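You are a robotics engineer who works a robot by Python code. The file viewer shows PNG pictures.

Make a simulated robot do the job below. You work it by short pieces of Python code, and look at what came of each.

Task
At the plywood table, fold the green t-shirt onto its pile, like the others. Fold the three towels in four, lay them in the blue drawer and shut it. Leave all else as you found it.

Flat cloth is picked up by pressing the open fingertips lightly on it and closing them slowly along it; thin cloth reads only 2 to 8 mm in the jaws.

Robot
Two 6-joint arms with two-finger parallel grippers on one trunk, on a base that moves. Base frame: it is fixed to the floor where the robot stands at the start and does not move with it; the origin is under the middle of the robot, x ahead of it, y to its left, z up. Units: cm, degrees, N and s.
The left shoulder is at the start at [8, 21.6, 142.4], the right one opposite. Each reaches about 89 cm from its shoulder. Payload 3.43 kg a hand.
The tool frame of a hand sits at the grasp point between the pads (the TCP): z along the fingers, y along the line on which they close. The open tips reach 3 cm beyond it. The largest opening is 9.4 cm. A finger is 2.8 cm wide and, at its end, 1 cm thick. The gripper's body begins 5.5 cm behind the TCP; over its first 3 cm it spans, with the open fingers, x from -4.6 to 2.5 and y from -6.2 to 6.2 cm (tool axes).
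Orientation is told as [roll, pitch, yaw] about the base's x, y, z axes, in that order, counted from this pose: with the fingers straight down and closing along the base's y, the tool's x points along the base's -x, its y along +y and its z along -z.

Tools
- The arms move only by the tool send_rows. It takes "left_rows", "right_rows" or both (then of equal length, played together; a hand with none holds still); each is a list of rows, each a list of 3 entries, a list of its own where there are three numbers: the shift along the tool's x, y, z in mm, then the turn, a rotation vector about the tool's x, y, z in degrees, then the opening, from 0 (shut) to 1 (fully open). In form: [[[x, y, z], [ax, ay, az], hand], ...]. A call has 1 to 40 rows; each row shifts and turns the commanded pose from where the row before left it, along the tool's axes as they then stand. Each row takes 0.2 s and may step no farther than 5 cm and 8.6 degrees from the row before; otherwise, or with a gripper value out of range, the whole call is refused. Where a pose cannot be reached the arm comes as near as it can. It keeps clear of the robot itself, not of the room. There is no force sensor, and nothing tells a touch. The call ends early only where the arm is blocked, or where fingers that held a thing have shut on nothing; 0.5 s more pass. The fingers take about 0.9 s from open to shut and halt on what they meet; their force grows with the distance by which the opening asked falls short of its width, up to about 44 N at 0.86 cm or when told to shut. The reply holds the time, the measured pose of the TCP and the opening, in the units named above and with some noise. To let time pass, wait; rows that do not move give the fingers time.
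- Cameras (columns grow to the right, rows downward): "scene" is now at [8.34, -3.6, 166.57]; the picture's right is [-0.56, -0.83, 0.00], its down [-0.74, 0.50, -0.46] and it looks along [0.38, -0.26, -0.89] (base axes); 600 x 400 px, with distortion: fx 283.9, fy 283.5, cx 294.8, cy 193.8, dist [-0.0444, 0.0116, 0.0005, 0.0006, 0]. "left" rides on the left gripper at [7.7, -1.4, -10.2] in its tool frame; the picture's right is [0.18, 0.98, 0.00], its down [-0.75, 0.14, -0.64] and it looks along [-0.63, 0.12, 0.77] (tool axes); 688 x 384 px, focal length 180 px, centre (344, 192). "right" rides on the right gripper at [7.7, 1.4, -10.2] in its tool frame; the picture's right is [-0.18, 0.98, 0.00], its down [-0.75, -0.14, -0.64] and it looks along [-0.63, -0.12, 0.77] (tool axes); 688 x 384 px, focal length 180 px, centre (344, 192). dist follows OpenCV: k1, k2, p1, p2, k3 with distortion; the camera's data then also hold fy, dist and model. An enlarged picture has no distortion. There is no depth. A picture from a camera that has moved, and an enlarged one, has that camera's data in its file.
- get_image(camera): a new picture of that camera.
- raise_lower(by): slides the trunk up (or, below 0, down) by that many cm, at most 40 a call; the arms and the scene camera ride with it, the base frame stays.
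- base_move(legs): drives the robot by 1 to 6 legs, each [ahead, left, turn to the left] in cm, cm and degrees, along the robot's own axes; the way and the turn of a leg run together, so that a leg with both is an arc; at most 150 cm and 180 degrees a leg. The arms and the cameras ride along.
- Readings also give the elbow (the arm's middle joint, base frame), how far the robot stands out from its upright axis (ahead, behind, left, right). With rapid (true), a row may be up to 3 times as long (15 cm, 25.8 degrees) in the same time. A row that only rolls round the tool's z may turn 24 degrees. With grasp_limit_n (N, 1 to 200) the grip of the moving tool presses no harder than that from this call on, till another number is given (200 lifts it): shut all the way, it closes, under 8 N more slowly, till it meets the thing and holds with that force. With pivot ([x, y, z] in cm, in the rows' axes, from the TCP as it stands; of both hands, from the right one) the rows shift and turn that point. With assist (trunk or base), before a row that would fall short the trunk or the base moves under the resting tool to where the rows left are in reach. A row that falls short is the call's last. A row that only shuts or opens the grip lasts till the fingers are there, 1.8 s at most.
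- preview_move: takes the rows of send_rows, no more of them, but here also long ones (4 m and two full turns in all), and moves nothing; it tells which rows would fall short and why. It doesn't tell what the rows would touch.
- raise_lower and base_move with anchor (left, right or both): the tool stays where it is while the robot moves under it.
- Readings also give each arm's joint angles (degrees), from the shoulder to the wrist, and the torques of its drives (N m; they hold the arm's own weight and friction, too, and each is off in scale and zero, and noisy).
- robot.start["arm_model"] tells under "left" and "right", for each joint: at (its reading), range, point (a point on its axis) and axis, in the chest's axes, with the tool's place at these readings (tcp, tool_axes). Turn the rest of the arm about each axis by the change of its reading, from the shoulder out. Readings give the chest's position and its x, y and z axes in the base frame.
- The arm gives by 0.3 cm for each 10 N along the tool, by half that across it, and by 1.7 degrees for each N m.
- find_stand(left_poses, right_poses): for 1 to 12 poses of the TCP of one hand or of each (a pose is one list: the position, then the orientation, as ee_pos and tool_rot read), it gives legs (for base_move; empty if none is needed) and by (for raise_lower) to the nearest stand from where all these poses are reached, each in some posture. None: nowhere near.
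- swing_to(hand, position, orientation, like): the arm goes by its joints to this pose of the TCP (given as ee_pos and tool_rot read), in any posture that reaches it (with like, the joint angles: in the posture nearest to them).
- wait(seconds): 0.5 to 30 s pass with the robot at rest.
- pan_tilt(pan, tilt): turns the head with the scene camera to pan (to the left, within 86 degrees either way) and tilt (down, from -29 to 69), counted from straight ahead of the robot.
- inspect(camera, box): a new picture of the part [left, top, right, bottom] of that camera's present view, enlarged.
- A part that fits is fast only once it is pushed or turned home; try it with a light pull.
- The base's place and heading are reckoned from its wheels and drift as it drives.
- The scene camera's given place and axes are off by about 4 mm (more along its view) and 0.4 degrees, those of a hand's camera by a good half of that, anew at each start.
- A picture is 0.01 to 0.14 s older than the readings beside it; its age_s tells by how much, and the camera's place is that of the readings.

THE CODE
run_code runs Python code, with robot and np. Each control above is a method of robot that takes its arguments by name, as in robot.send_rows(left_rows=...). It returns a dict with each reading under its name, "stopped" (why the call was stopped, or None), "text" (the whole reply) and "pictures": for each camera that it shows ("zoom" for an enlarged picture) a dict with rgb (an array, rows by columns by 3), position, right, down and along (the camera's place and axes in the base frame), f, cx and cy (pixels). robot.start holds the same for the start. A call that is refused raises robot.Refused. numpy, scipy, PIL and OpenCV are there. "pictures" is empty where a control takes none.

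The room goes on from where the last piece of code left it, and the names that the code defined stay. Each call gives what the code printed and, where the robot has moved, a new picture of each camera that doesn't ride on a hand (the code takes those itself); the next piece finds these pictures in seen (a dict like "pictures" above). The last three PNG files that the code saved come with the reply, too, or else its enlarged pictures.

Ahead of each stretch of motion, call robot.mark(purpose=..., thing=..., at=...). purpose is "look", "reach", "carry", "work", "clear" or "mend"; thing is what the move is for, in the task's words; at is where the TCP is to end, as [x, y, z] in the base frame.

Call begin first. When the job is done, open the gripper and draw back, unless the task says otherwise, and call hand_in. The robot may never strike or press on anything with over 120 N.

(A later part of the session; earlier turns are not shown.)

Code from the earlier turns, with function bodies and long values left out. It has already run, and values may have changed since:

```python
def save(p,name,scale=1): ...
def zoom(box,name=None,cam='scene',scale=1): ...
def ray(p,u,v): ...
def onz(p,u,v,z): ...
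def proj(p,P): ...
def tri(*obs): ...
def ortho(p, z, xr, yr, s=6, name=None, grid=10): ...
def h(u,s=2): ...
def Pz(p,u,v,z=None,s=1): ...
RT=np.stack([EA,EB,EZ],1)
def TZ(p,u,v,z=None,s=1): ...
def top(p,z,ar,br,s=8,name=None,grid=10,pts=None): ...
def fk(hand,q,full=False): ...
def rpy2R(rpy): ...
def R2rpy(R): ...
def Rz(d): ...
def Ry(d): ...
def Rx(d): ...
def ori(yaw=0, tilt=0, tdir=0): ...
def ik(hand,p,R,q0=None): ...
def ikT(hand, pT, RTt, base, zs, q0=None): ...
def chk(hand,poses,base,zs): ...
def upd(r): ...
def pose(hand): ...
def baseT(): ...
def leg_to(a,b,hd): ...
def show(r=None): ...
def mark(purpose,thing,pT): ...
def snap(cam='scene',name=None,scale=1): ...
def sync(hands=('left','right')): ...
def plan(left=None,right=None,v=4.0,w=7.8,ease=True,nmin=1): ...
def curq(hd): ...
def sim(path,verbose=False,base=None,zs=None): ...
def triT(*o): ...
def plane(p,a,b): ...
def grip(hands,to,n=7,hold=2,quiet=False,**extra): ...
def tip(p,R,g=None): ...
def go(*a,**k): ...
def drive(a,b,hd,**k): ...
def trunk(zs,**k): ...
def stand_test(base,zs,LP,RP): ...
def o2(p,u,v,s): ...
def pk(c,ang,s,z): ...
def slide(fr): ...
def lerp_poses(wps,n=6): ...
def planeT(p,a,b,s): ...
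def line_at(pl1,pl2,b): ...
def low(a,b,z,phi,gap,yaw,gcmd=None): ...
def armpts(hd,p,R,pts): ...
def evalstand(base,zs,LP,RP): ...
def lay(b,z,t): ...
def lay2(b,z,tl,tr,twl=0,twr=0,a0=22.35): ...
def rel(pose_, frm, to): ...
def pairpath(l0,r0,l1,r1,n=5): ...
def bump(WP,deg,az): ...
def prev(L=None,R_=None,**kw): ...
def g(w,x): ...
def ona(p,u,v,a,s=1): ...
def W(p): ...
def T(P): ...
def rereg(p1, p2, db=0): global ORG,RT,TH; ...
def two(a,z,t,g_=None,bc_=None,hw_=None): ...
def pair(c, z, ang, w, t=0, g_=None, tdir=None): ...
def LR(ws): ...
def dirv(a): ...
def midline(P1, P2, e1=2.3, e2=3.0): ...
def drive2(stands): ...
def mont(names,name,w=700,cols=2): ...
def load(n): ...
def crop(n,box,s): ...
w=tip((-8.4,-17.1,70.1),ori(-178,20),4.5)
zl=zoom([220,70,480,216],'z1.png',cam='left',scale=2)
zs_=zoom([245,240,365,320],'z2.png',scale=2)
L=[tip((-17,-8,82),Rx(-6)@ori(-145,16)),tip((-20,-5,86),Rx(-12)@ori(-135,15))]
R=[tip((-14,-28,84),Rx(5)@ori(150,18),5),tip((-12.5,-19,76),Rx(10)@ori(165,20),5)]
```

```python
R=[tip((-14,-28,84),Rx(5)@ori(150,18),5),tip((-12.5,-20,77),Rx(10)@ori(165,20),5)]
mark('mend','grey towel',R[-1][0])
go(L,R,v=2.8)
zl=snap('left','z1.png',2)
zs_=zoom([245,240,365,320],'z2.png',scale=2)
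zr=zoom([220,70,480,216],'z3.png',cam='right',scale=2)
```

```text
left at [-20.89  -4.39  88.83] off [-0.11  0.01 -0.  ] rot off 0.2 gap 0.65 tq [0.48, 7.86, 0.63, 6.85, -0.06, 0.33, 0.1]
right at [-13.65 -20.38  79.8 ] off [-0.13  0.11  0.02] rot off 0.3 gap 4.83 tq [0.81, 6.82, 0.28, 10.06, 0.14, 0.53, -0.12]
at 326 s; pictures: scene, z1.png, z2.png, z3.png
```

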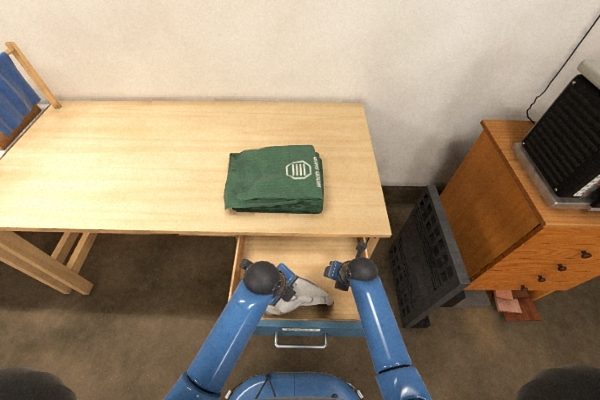

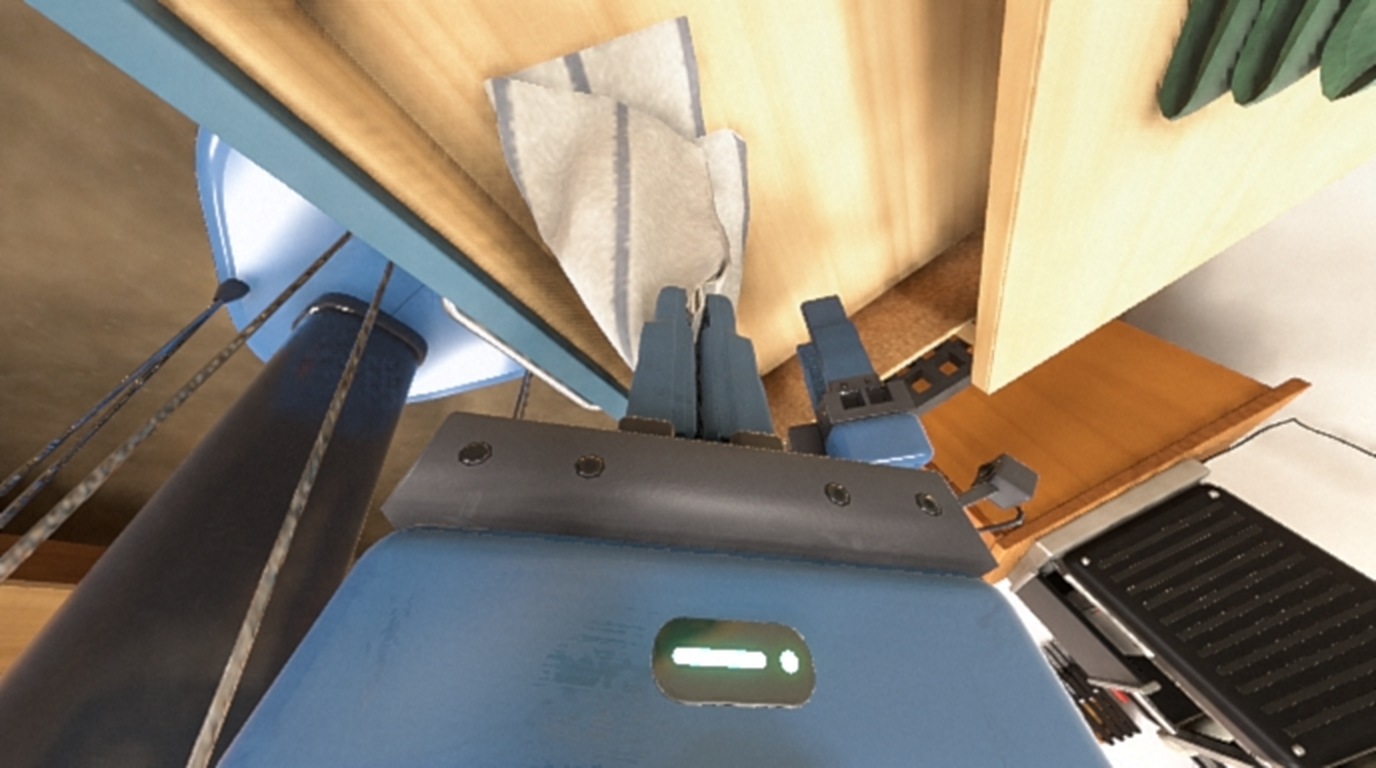

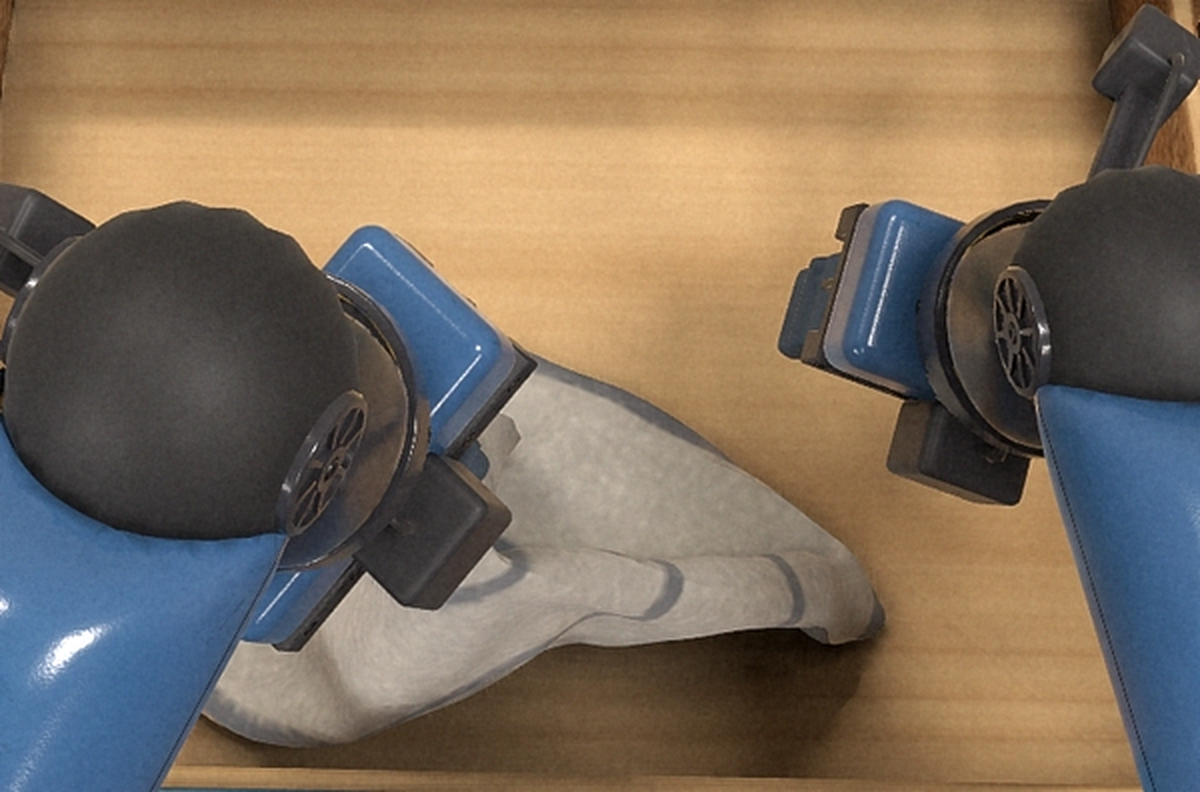

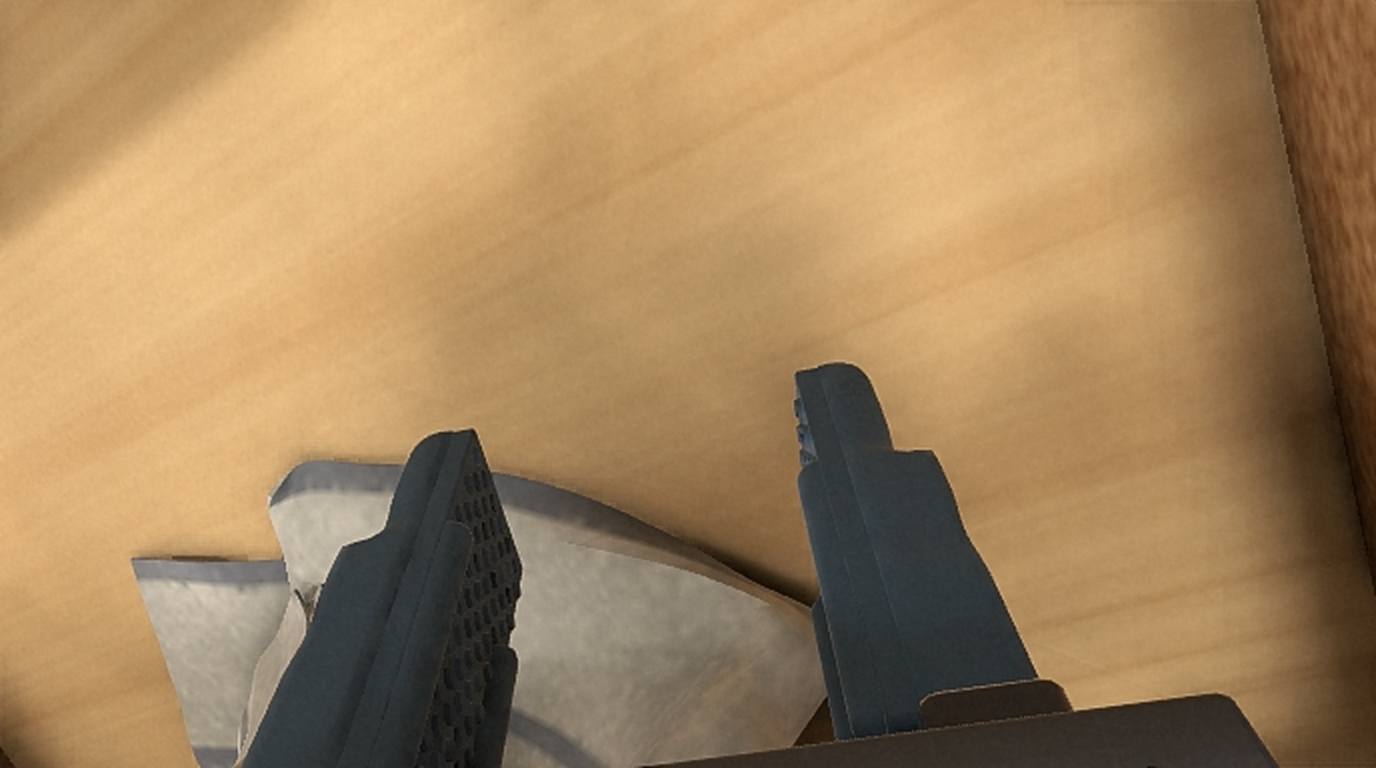

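```python
L=[tip((-18,-1,85),Rx(-12)@ori(-100,10))]
R=[tip((-18.5,-18.5,78),Rx(3)@ori(95,8),5)]
print(evalstand(baseT(),140.3,L+[L[-1]],R+[tip((-18.5,-16,70.5),Rx(3)@ori(95,8))])[:2])
mark('mend','grey towel',R[-1][0])
go(L,R,v=2.8)
zl=snap('left','z1.png',2)
zs_=zoom([245,240,365,320],'z2.png',scale=2)
zr=zoom([220,70,480,216],'z3.png',cam='right',scale=2)
```

```text
(np.float64(0.0), np.float64(10.6))
left at [-18.61  -0.38  87.91] off [-0.09  0.01  0.02] rot off 0.2 gap 0.65 tq [0.49, 7.96, 0.66, 6.99, 0.04, 0.31, 0.08]
right at [-19.1  -18.6   80.95] off [-0.18  0.06 -0.02] rot off 0.1 gap 4.83 tq [-0.24, 6.53, 0.3, 9.88, -0.1, 0.42, -0.01]
at 328 s; pictures: scene, z1.png, z2.png, z3.png
```

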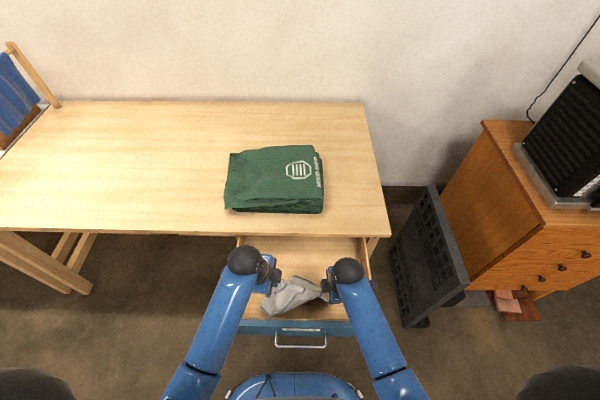

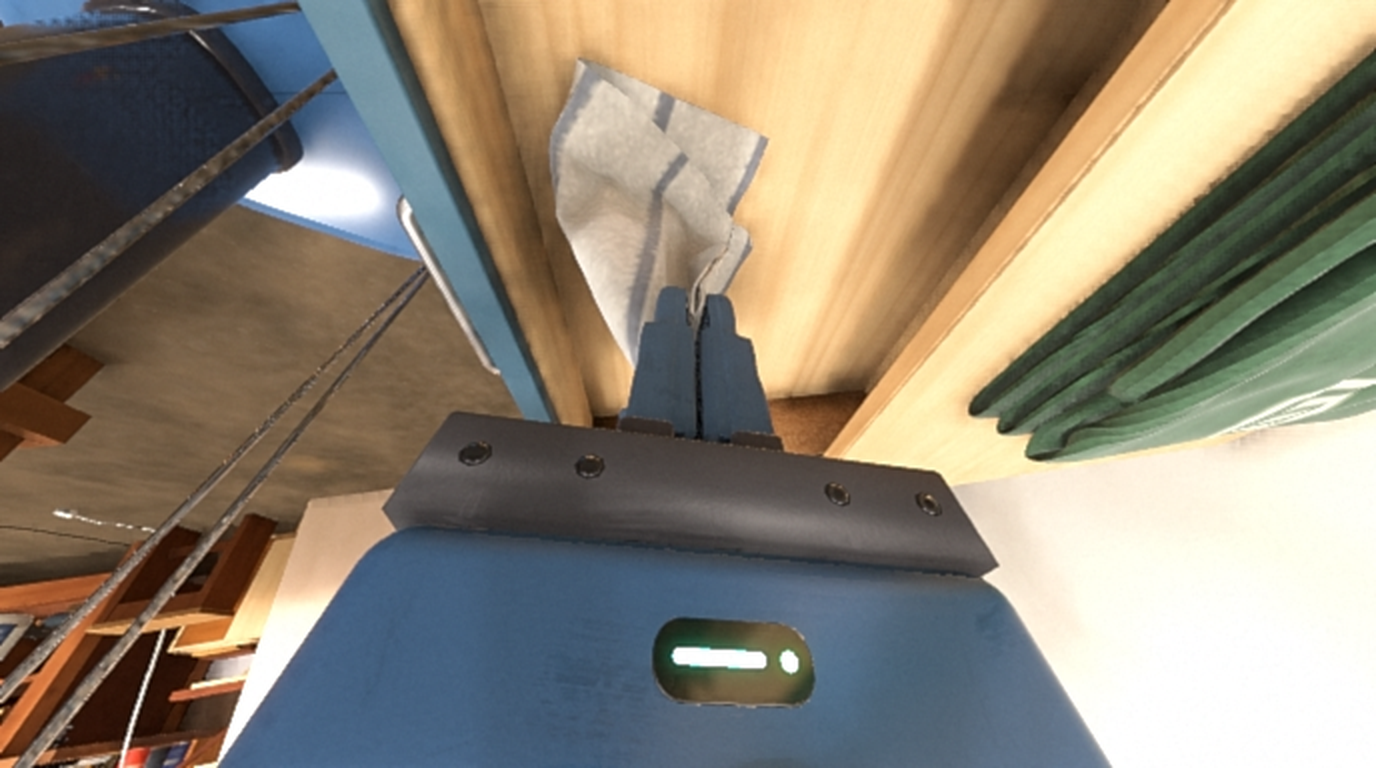

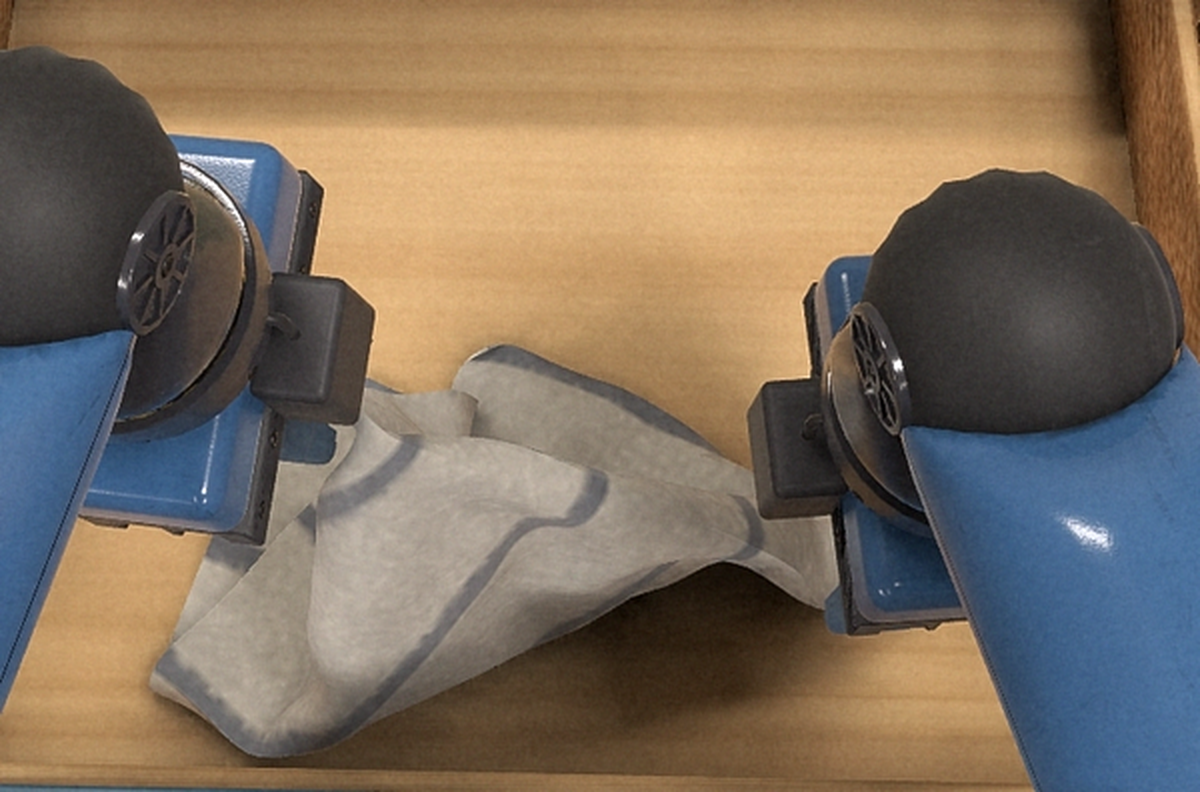

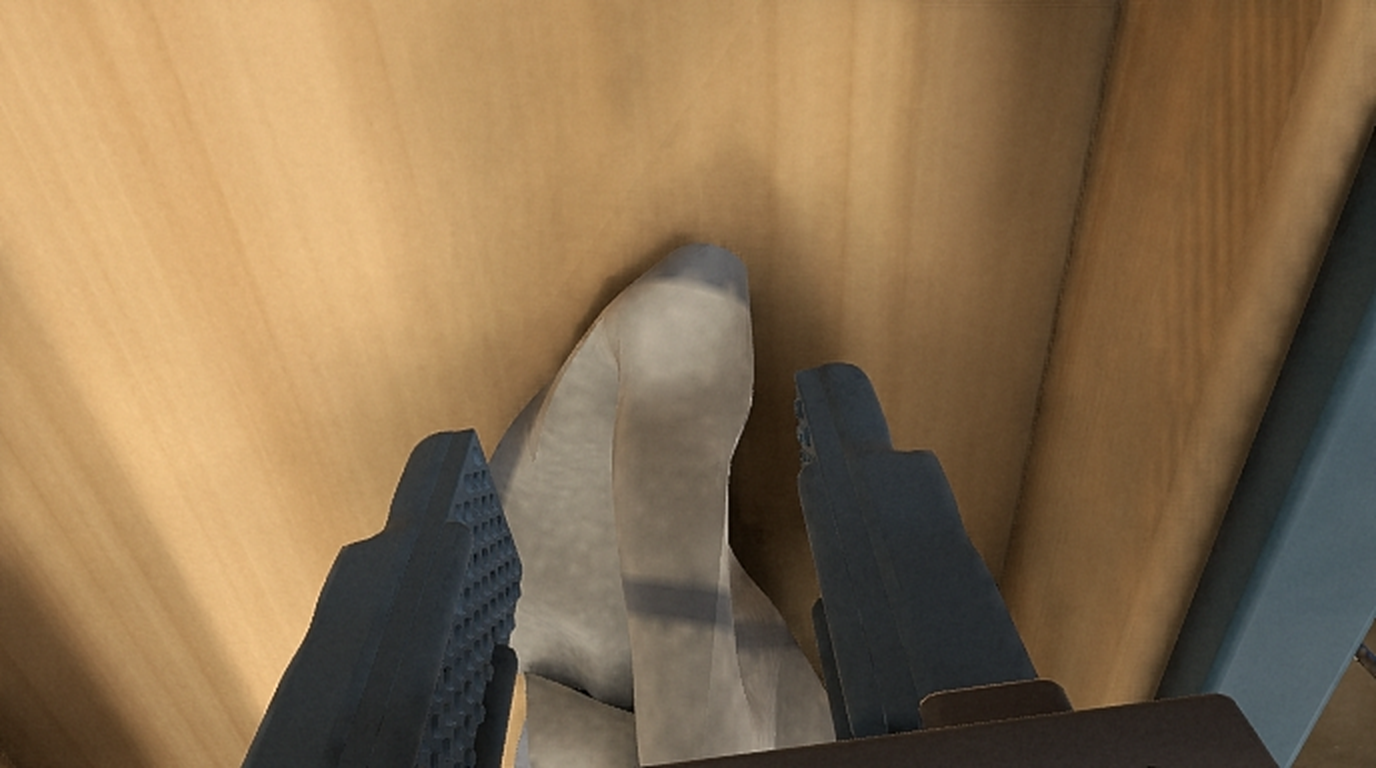

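```python
print('stripe',triT(o2(zr,680,600,2),o2(zs_,754,522,2)))
for z in (69.7,70.5,71.5,72.5): print(z,'end',TZ(zr,700,245,z,2),'edge of end stripe',TZ(zr,690,283,z,2),'bump',TZ(zr,685,340,z,2),'near side',TZ(zr,750,380,z,2),TZ(zs_,825,607,z,2))
```

```text
stripe (array([-18.76, -15.02,  76.74]), [0.23, 0.23])
69.7 end [-18.5 -19.1  69.7] edge of end stripe [-18.2 -18.3  69.7] bump [-18.  -16.9  69.7] near side [-19.5 -15.8  69.7] [-19.5 -17.9  69.7]
70.5 end [-18.6 -19.4  70.5] edge of end stripe [-18.3 -18.6  70.5] bump [-18.1 -17.3  70.5] near side [-19.5 -16.3  70.5] [-19.7 -17.9  70.5]
71.5 end [-18.7 -19.8  71.5] edge of end stripe [-18.5 -19.   71.5] bump [-18.3 -17.8  71.5] near side [-19.6 -16.8  71.5] [-20.  -17.7  71.5]
72.5 end [-18.9 -20.1  72.5] edge of end stripe [-18.6 -19.4  72.5] bump [-18.4 -18.3  72.5] near side [-19.7 -17.3  72.5] [-20.3 -17.6  72.5]
at 328 s; pictures: none, as the robot has not moved
```

```python
L=[tip((-18,2,81.3),Rx(-8)@ori(-95,10)),tip((-18,3.8,77),Rx(-4)@ori(-92,10))]
R=[tip((-18.5,-18,77.5),Rx(6)@ori(93,8),5.2),tip((-18.5,-17.6,76.5),Rx(8)@ori(92,8),5.4)]
mark('mend','grey towel',R[-1][0])
go(L,R,v=2.5)
zs_=zoom([245,240,365,320],'z2.png',scale=2)
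zr=zoom([220,70,480,216],'z3.png',cam='right',scale=2)
```

```text
left at [-18.62   3.98  79.93] off [-0.1  -0.03 -0.02] rot off 0.2 gap 0.65 tq [0.41, 7.75, 0.58, 6.94, -0.09, 0.13, 0.15]
right at [-19.08 -17.91  79.5 ] off [-0.16  0.1   0.06] rot off 0.4 gap 5.22 tq [0.05, 7.08, 0.21, 9.39, 0.03, 0.32, -0.04]
at 329 s; pictures: scene, z2.png, z3.png
```

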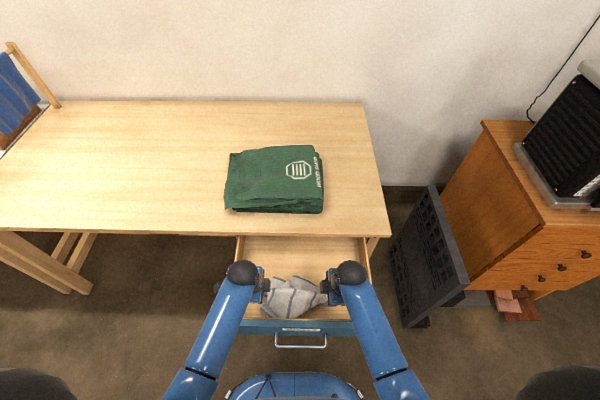

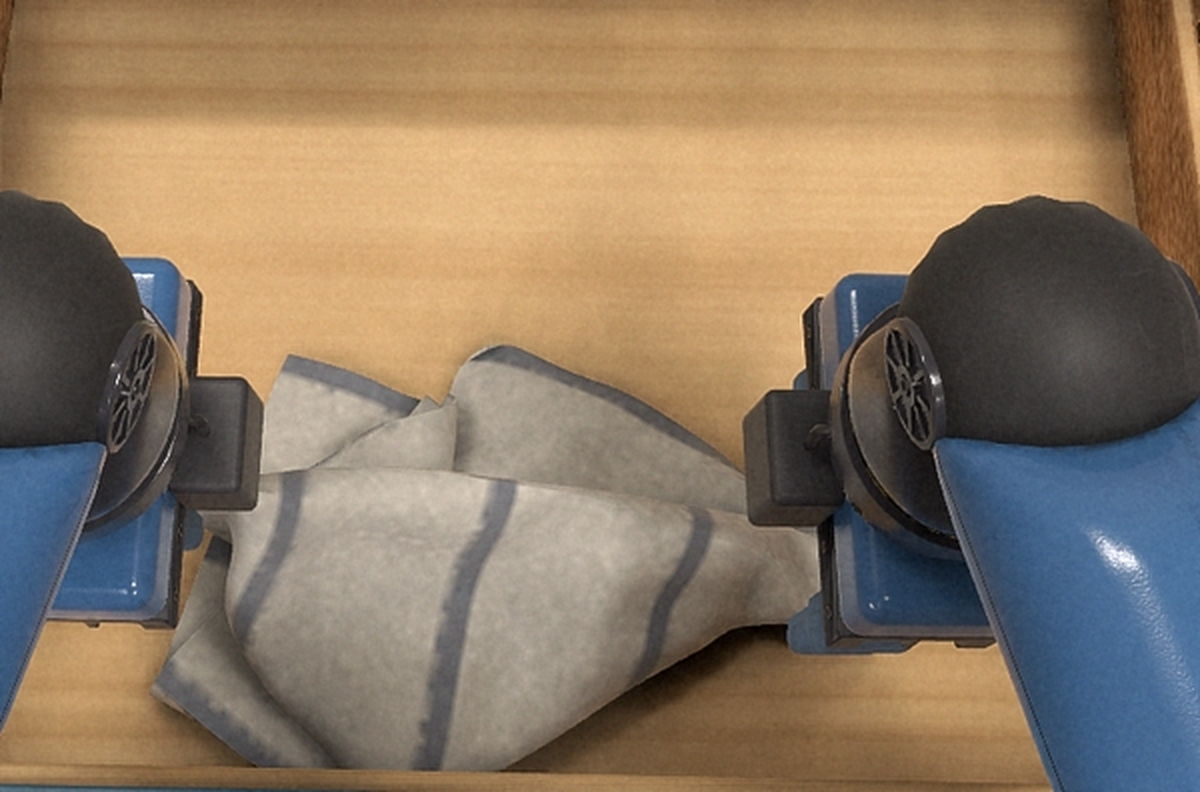

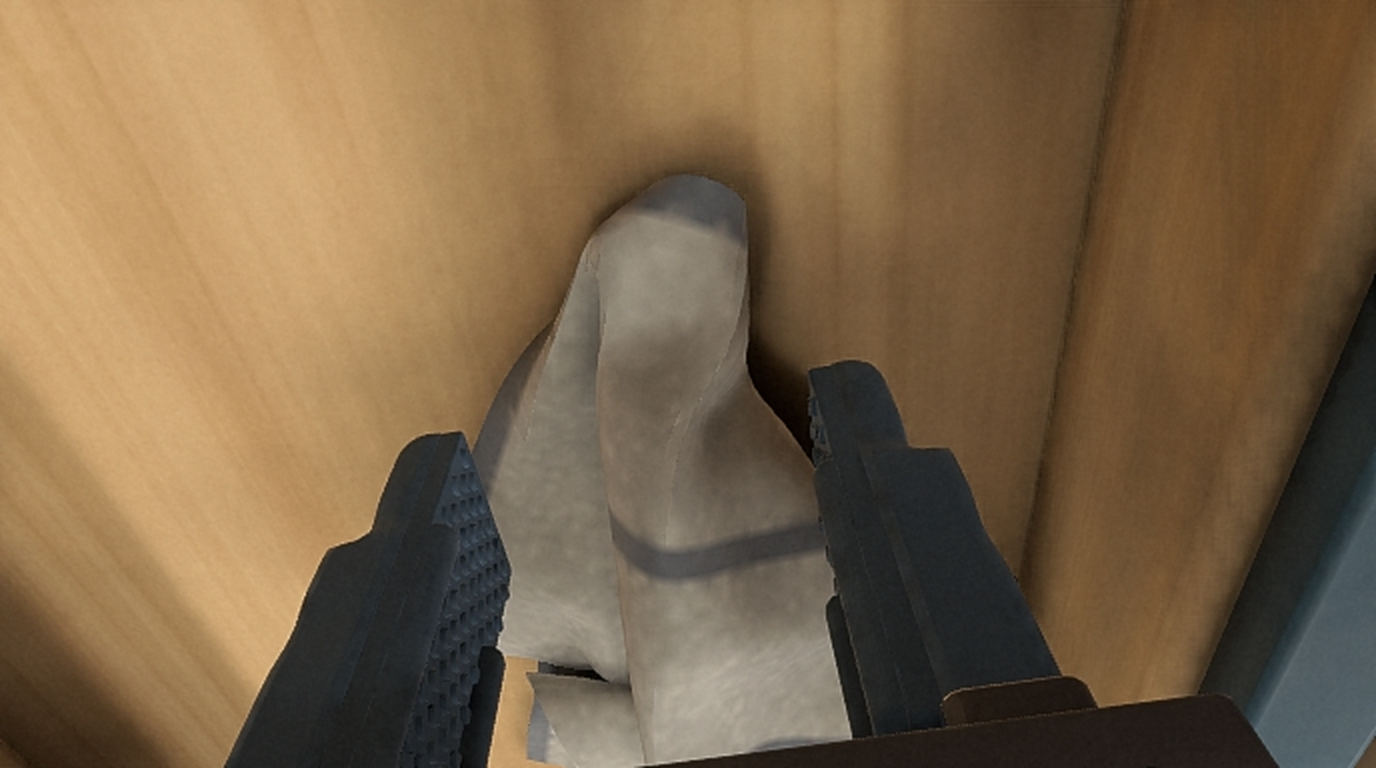

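```python
print('stripe',triT(o2(zr,655,562,2),o2(zs_,703,515,2)))
for z in (70,71,72): print(z,'end',TZ(zr,690,176,z,2),'edge of end stripe',TZ(zr,680,218,z,2),'bump',TZ(zr,670,300,z,2),'near side',TZ(zr,748,340,z,2),TZ(zs_,780,623,z,2),'far side',TZ(zr,598,300,z,2),TZ(zs_,790,530,z,2))
```

```text
stripe (array([-17.77, -13.6 ,  74.11]), [0.13, 0.13])
70 end [-18.8 -19.6  70. ] edge of end stripe [-18.5 -18.8  70. ] bump [-18.1 -17.2  70. ] near side [-19.6 -16.1  70. ] [-20.1 -16.4  70. ] far side [-16.6 -17.3  70. ] [-17.  -16.9  70. ]
71 end [-19. -20.  71.] edge of end stripe [-18.7 -19.3  71. ] bump [-18.3 -17.7  71. ] near side [-19.7 -16.7  71. ] [-20.4 -16.3  71. ] far side [-16.8 -17.8  71. ] [-17.3 -16.8  71. ]
72 end [-19.1 -20.4  72. ] edge of end stripe [-18.9 -19.7  72. ] bump [-18.5 -18.2  72. ] near side [-19.8 -17.3  72. ] [-20.7 -16.2  72. ] far side [-17.1 -18.4  72. ] [-17.7 -16.7  72. ]
at 329 s; pictures: none, as the robot has not moved
```

```python
w=tip((-18.4,-17.5,70.4),Rx(8)@ori(92,6),5.2)
mark('mend','grey towel',w[0])
go(None,[w],v=2.5)
grip(['right'],0,n=7,hold=1)
zr=zoom([220,70,480,216],'z3.png',cam='right',scale=2)
```

```text
right at [-18.84 -17.83  73.33] off [-0.12  0.08 -0.02] rot off 0.3 gap 5.22 tq [-0.32, 6.98, 0.25, 9.16, 0.03, 0.25, 0.0]
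{'right': (0.33, array([-0.17,  0.1 ,  0.04]))} t 338.8
at 339 s; pictures: scene, z3.png
```

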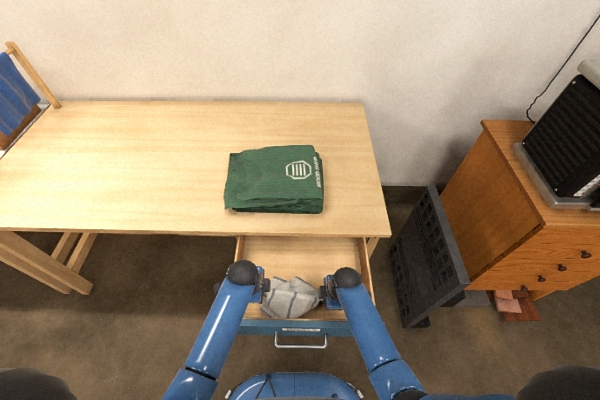

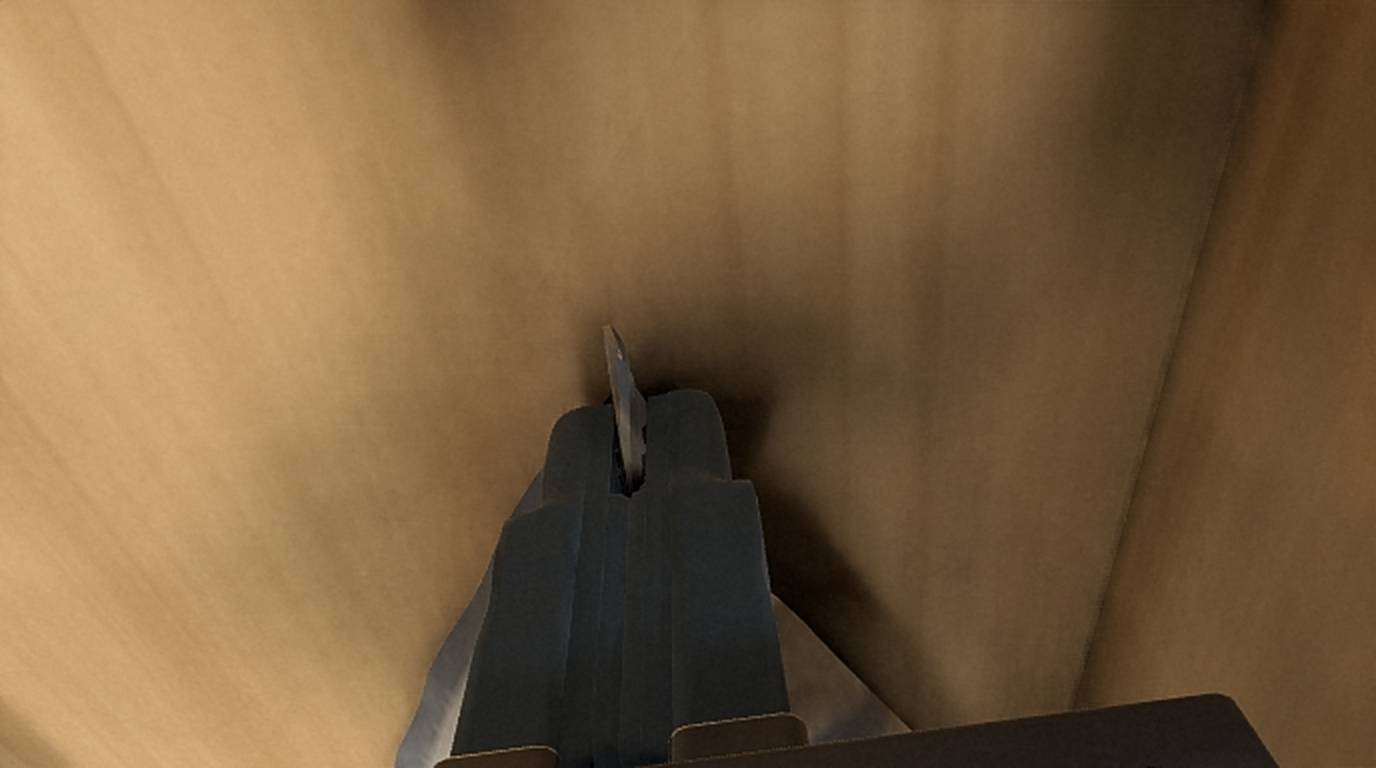

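```python
L=[tip((-17,3.6,84),Rx(-2)@ori(-91,10)),tip((-14,3.5,96),ori(-90,14)),tip((-13,3.5,108),ori(-90,22))]
R=[tip((-17.2,-18.7,81),Rx(4)@ori(91,9)),tip((-14,-19.4,96),ori(90,14)),tip((-13,-19.7,108),ori(90,22))]
mark('mend','grey towel',(np.array(L[-1][0])+R[-1][0])/2)
go(L,R,v=3.5)
zs_=zoom([225,205,375,305],'z2.png',scale=2)
zl=zoom([250,90,450,202],'z1.png',cam='left',scale=2)
zr=zoom([238,90,438,202],'z3.png',cam='right',scale=2)
```

```text
Traceback (most recent call last):
  File "code130", line 4, in <module>
    go(L,R,v=3.5)
    ~~^^^^^^^^^^^
  File "code19", line 7, in go
    with contextlib.redirect_stdout(buf): r=_go2(*a,**k)
                                            ~~~~^^^^^^^^
  File "code17", line 13, in go
    if 'every row is in reach' not in t and not force: raise RuntimeError('preview: '+t)
                                                       ^^^^^^^^^^^^^^^^^^^^^^^^^^^^^^^^^
RuntimeError: preview: left hand would fall short: row 10, 11, 12 (row 10: joint 5 at its end (1 is at the shoulder); short by 1.8 cm and 1.0 degrees; the last pose is in reach with the trunk moved by 5.0 cm; with assist the robot looks for a place from which the rows are in reach)
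right hand would fall short: row 10, 11, 12 (row 10: joint 5 at its end (1 is at the shoulder); short by 2.4 cm and 1.0 degrees; the last pose is in reach with the trunk moved by 5.0 cm; with assist the robot looks for a place from which the rows are in reach)
at 339 s; pictures: scene
```

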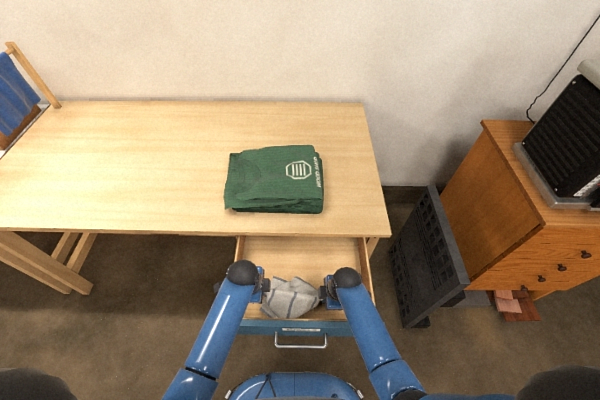

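```python
L=[tip((-17,3.6,84),Rx(-2)@ori(-91,10)),tip((-14,3.5,95),ori(-90,16)),tip((-12,3.5,104),ori(-90,25))]
R=[tip((-17.2,-18.7,81),Rx(4)@ori(91,9)),tip((-14,-19.4,95),ori(90,16)),tip((-12,-19.7,104),ori(90,25))]
mark('mend','grey towel',(np.array(L[-1][0])+R[-1][0])/2)
go(L,R,v=3.5)
zs_=zoom([225,205,375,305],'z2.png',scale=2)
zl=zoom([250,90,450,202],'z1.png',cam='left',scale=2)
zr=zoom([238,90,438,202],'z3.png',cam='right',scale=2)
```

```text
left at [-13.29   3.52 106.77] off [-0.02  0.02  0.05] rot off 0.2 gap 0.65 tq [1.38, 10.36, 0.58, 5.41, -0.24, 0.51, 0.13]
right at [-13.45 -19.65 106.74] off [-0.18  0.05  0.02] rot off 0.4 gap 0.3 tq [0.61, 9.57, 0.25, 7.54, -0.16, 0.87, -0.06]
at 343 s; pictures: scene, z2.png, z1.png, z3.png
```

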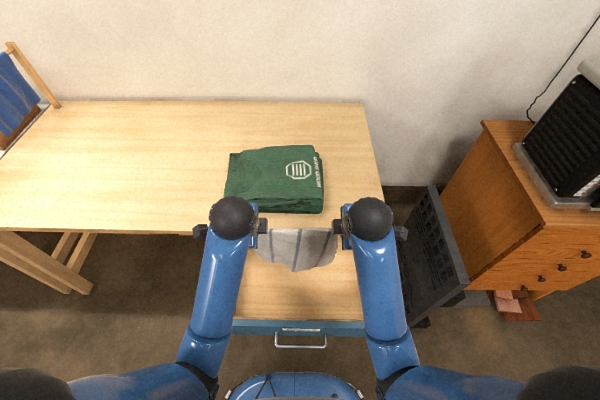

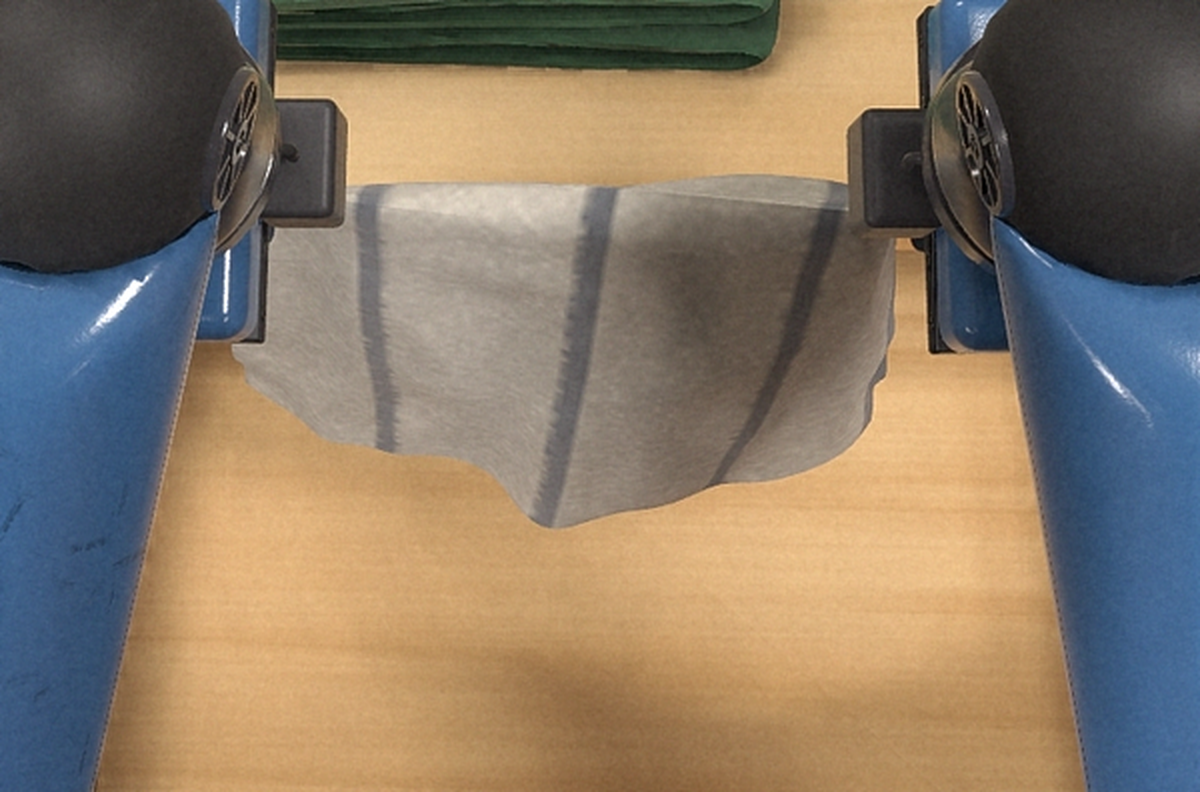

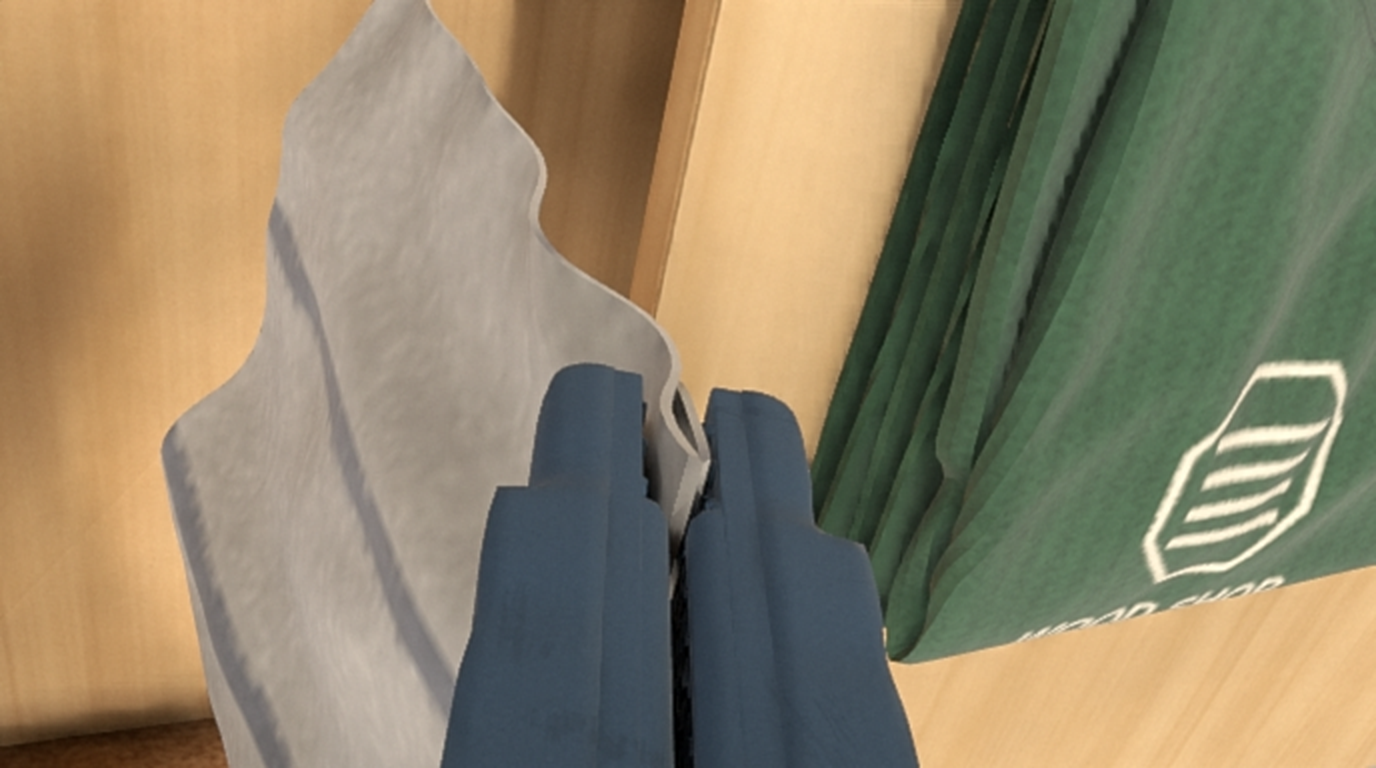

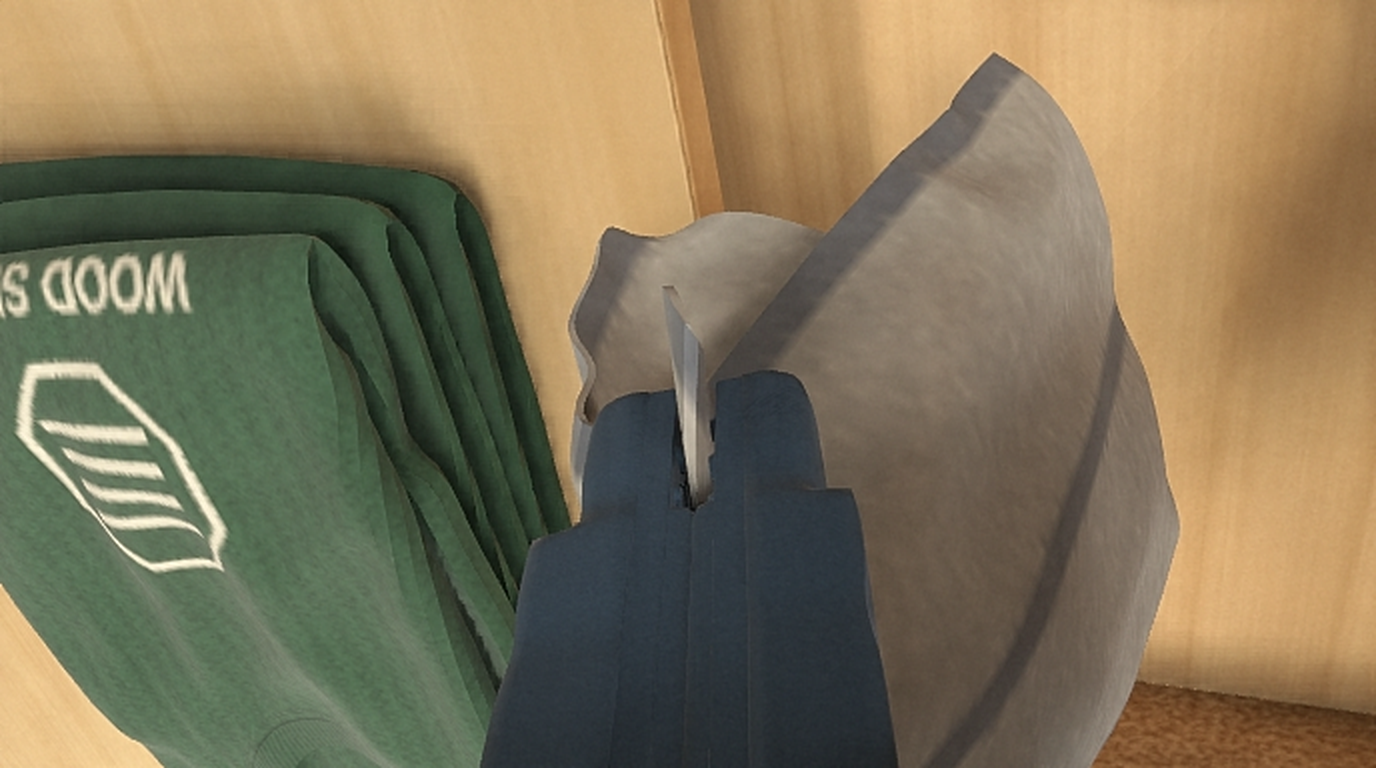

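```python
def onb(p,u,v,b,s=1):
    o,d=ray(p,h(u,s),h(v,s)); o=T(o); d=d@RT; return (o+d*(b-o[1])/d[1]).round(1)
for b in (-21,-19,-17,-15): print(b,'inner corner',onb(zr,610,230,b,2),'outer corner',onb(zr,995,55,b,2))
print(triT(o2(zr,1178,525,2),o2(zs_,550,527,2)),triT(o2(zl,165,440,2),o2(zs_,550,527,2)))
print('left stripe end',triT(o2(zl,275,205,2),o2(zs_,390,452,2)),'right stripe end',triT(o2(zr,1117,310,2),o2(zs_,718,484,2)))
print('right corner',triT(o2(zr,995,55,2),o2(zs_,872,400,2)))
pl=snap('left','z1.png',2)
```

```text
-21 inner corner [ -8. -21.  99.] outer corner [-11.9 -21.   91. ]
-19 inner corner [ -4.6 -19.   93.8] outer corner [ -9.7 -19.   83.3]
-17 inner corner [ -1.1 -17.   88.6] outer corner [ -7.5 -17.   75.6]
-15 inner corner [  2.3 -15.   83.4] outer corner [ -5.2 -15.   67.8]
(array([-14.83,  -6.45,  83.83]), [0.22, 0.22]) (array([-15.3 ,  -6.56,  84.59]), [0.06, 0.06])
left stripe end (array([-12.41,  -0.29,  84.74]), [0.04, 0.04]) right stripe end (array([-13.03, -12.96,  83.92]), [0.23, 0.23])
right corner (array([ -9.95, -19.25,  84.39]), [0.06, 0.06])
at 343 s; pictures: z1.png
```

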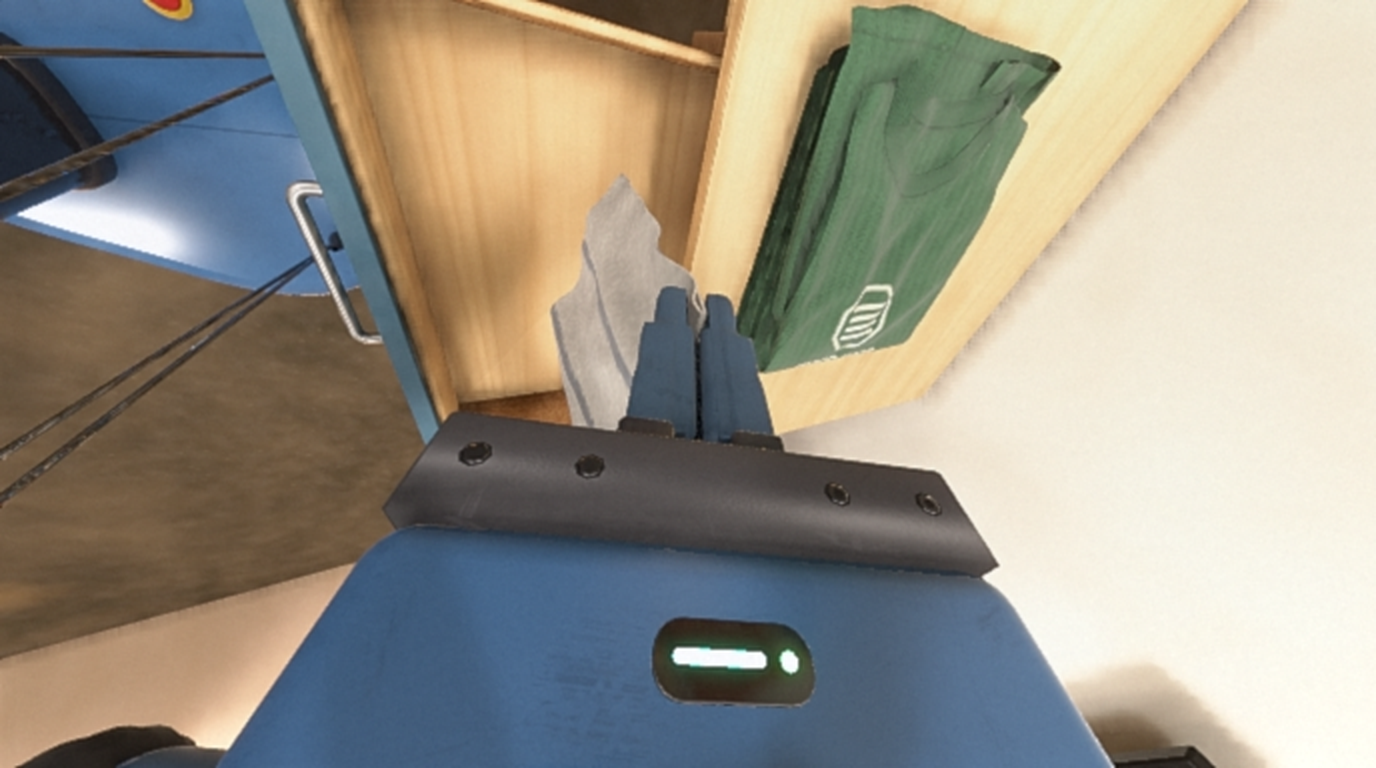

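```python
def pairx(c,z,ang,w,t=0,g_=None,tdir=None,il=0,ir=0):
    # as pair, with the left/right hand's body leaning outward (in the line's plane) by il/ir
    u=np.array([np.cos(np.radians(ang)),np.sin(np.radians(ang))]); f=ang-90; td=f if tdir is None else tdir
    c=np.array(c,float); A=lambda x:Rz(f)@Rx(x)@Rz(-f)
    return tip((*(c+u*w),z),A(-il)@ori(f-90,t,td),g_),tip((*(c-u*w),z),A(ir)@ori(f+90,t,td),g_)
B=(-30,48,0)
ws=[pairx((16,47),88,90,11.8,10,ir=-10),pairx((21,47.5),86,102,11.8,3,ir=-10),pairx((25,49.5),84.2,117,11.8,-5,ir=-10),pairx((27.5,52),82.9,132,11.8,-12,ir=-10)]
for zs in (128,134,140):
    r=evalstand(B,zs,*LR(ws)); print(zs,r[0],r[1],r[2][0],r[2][-1])
for ang in (30,35,42):
    w2=[pairx((20,45),82,ang,8,0)]
    for zs in (134,140):
        r=evalstand(B,zs,*LR(w2)); print(ang,zs,r[0],r[1],r[2][0])
```

```text
128 3.7 10.1 [ -18.    6.  123.   -3. -115.  -74.  -21.    6.  122.  -15. -115.  -79.] [  -7.   17.   97.   11. -115.  -36.  -22.   52.   38.  -14.  -99. -111.]
134 0.4 9.5 [ -18.    4.  116.   -3. -111.  -74.  -21.    5.  115.  -14. -113.  -76.] [  -7.   17.   90.   10. -114.  -38.  -22.   60.   12.  -14.  -80. -106.]
140 2.5 9.7 [ -18.    1.  109.   -3. -100.  -73.  -21.    2.  107.  -13. -103.  -74.] [  -7.   16.   80.    9. -104.  -39.  -21.   55.   12.  -14.  -72. -105.]
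30 134 0.0 3.6 [ -23.   30.   69.    0.  -99. -127.  -23.    5.  105.    0. -110.   -7.]
30 140 0.0 3.7 [ -23.   30.   57.    0.  -87. -127.  -23.    4.   95.    0.  -99.   -7.]
35 134 0.0 4.4 [ -22.   29.   71.    0.  -99. -123.  -21.    5.  105.    0. -110.  -14.]
35 140 0.0 4.5 [ -22.   29.   59.    0.  -88. -123.  -21.    4.   95.    0.  -99.  -14.]
42 134 0.0 5.5 [ -22.   27.   73.    0. -100. -116.  -20.    6.  104.    0. -110.  -22.]
42 140 0.0 5.5 [ -22.   27.   62.    0.  -89. -116.  -20.    4.   95.    0.  -99.  -22.]
at 343 s; pictures: none, as the robot has not moved
```

```python
mark('mend','grey towel',(-10,47,106))
drive(-57,49,0)
c=(pose('left')[0]+pose('right')[0])/2; print(c)
b0=baseT()
w=pairx((b0[0]+46,c[1]),88.5,90+b0[2],11.8,8,ir=-10)
go([w[0]],[w[1]],v=3.5)
zs_=zoom([225,205,375,305],'z2.png',scale=2)
zl=zoom([230,70,470,204],'z1.png',cam='left',scale=2)
zr=zoom([218,70,458,204],'z3.png',cam='right',scale=2)
```

```text
base [-57.1  48.8  -0.1]
[-10.92624723  47.20062292 106.725     ]
left at [-11.49  59.24  91.45] off [-0.02  0.24 -0.02] rot off 0.1 gap 0.65 tq [1.02, 10.71, 0.6, 6.58, -0.23, 0.1, 0.14]
right at [-11.44  36.07  91.51] off [0.07 0.15 0.08] rot off 0.2 gap 0.3 tq [0.78, 10.45, 0.29, 8.76, -0.27, -0.01, -0.1]
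at 350 s; pictures: scene, z2.png, z1.png, z3.png
```

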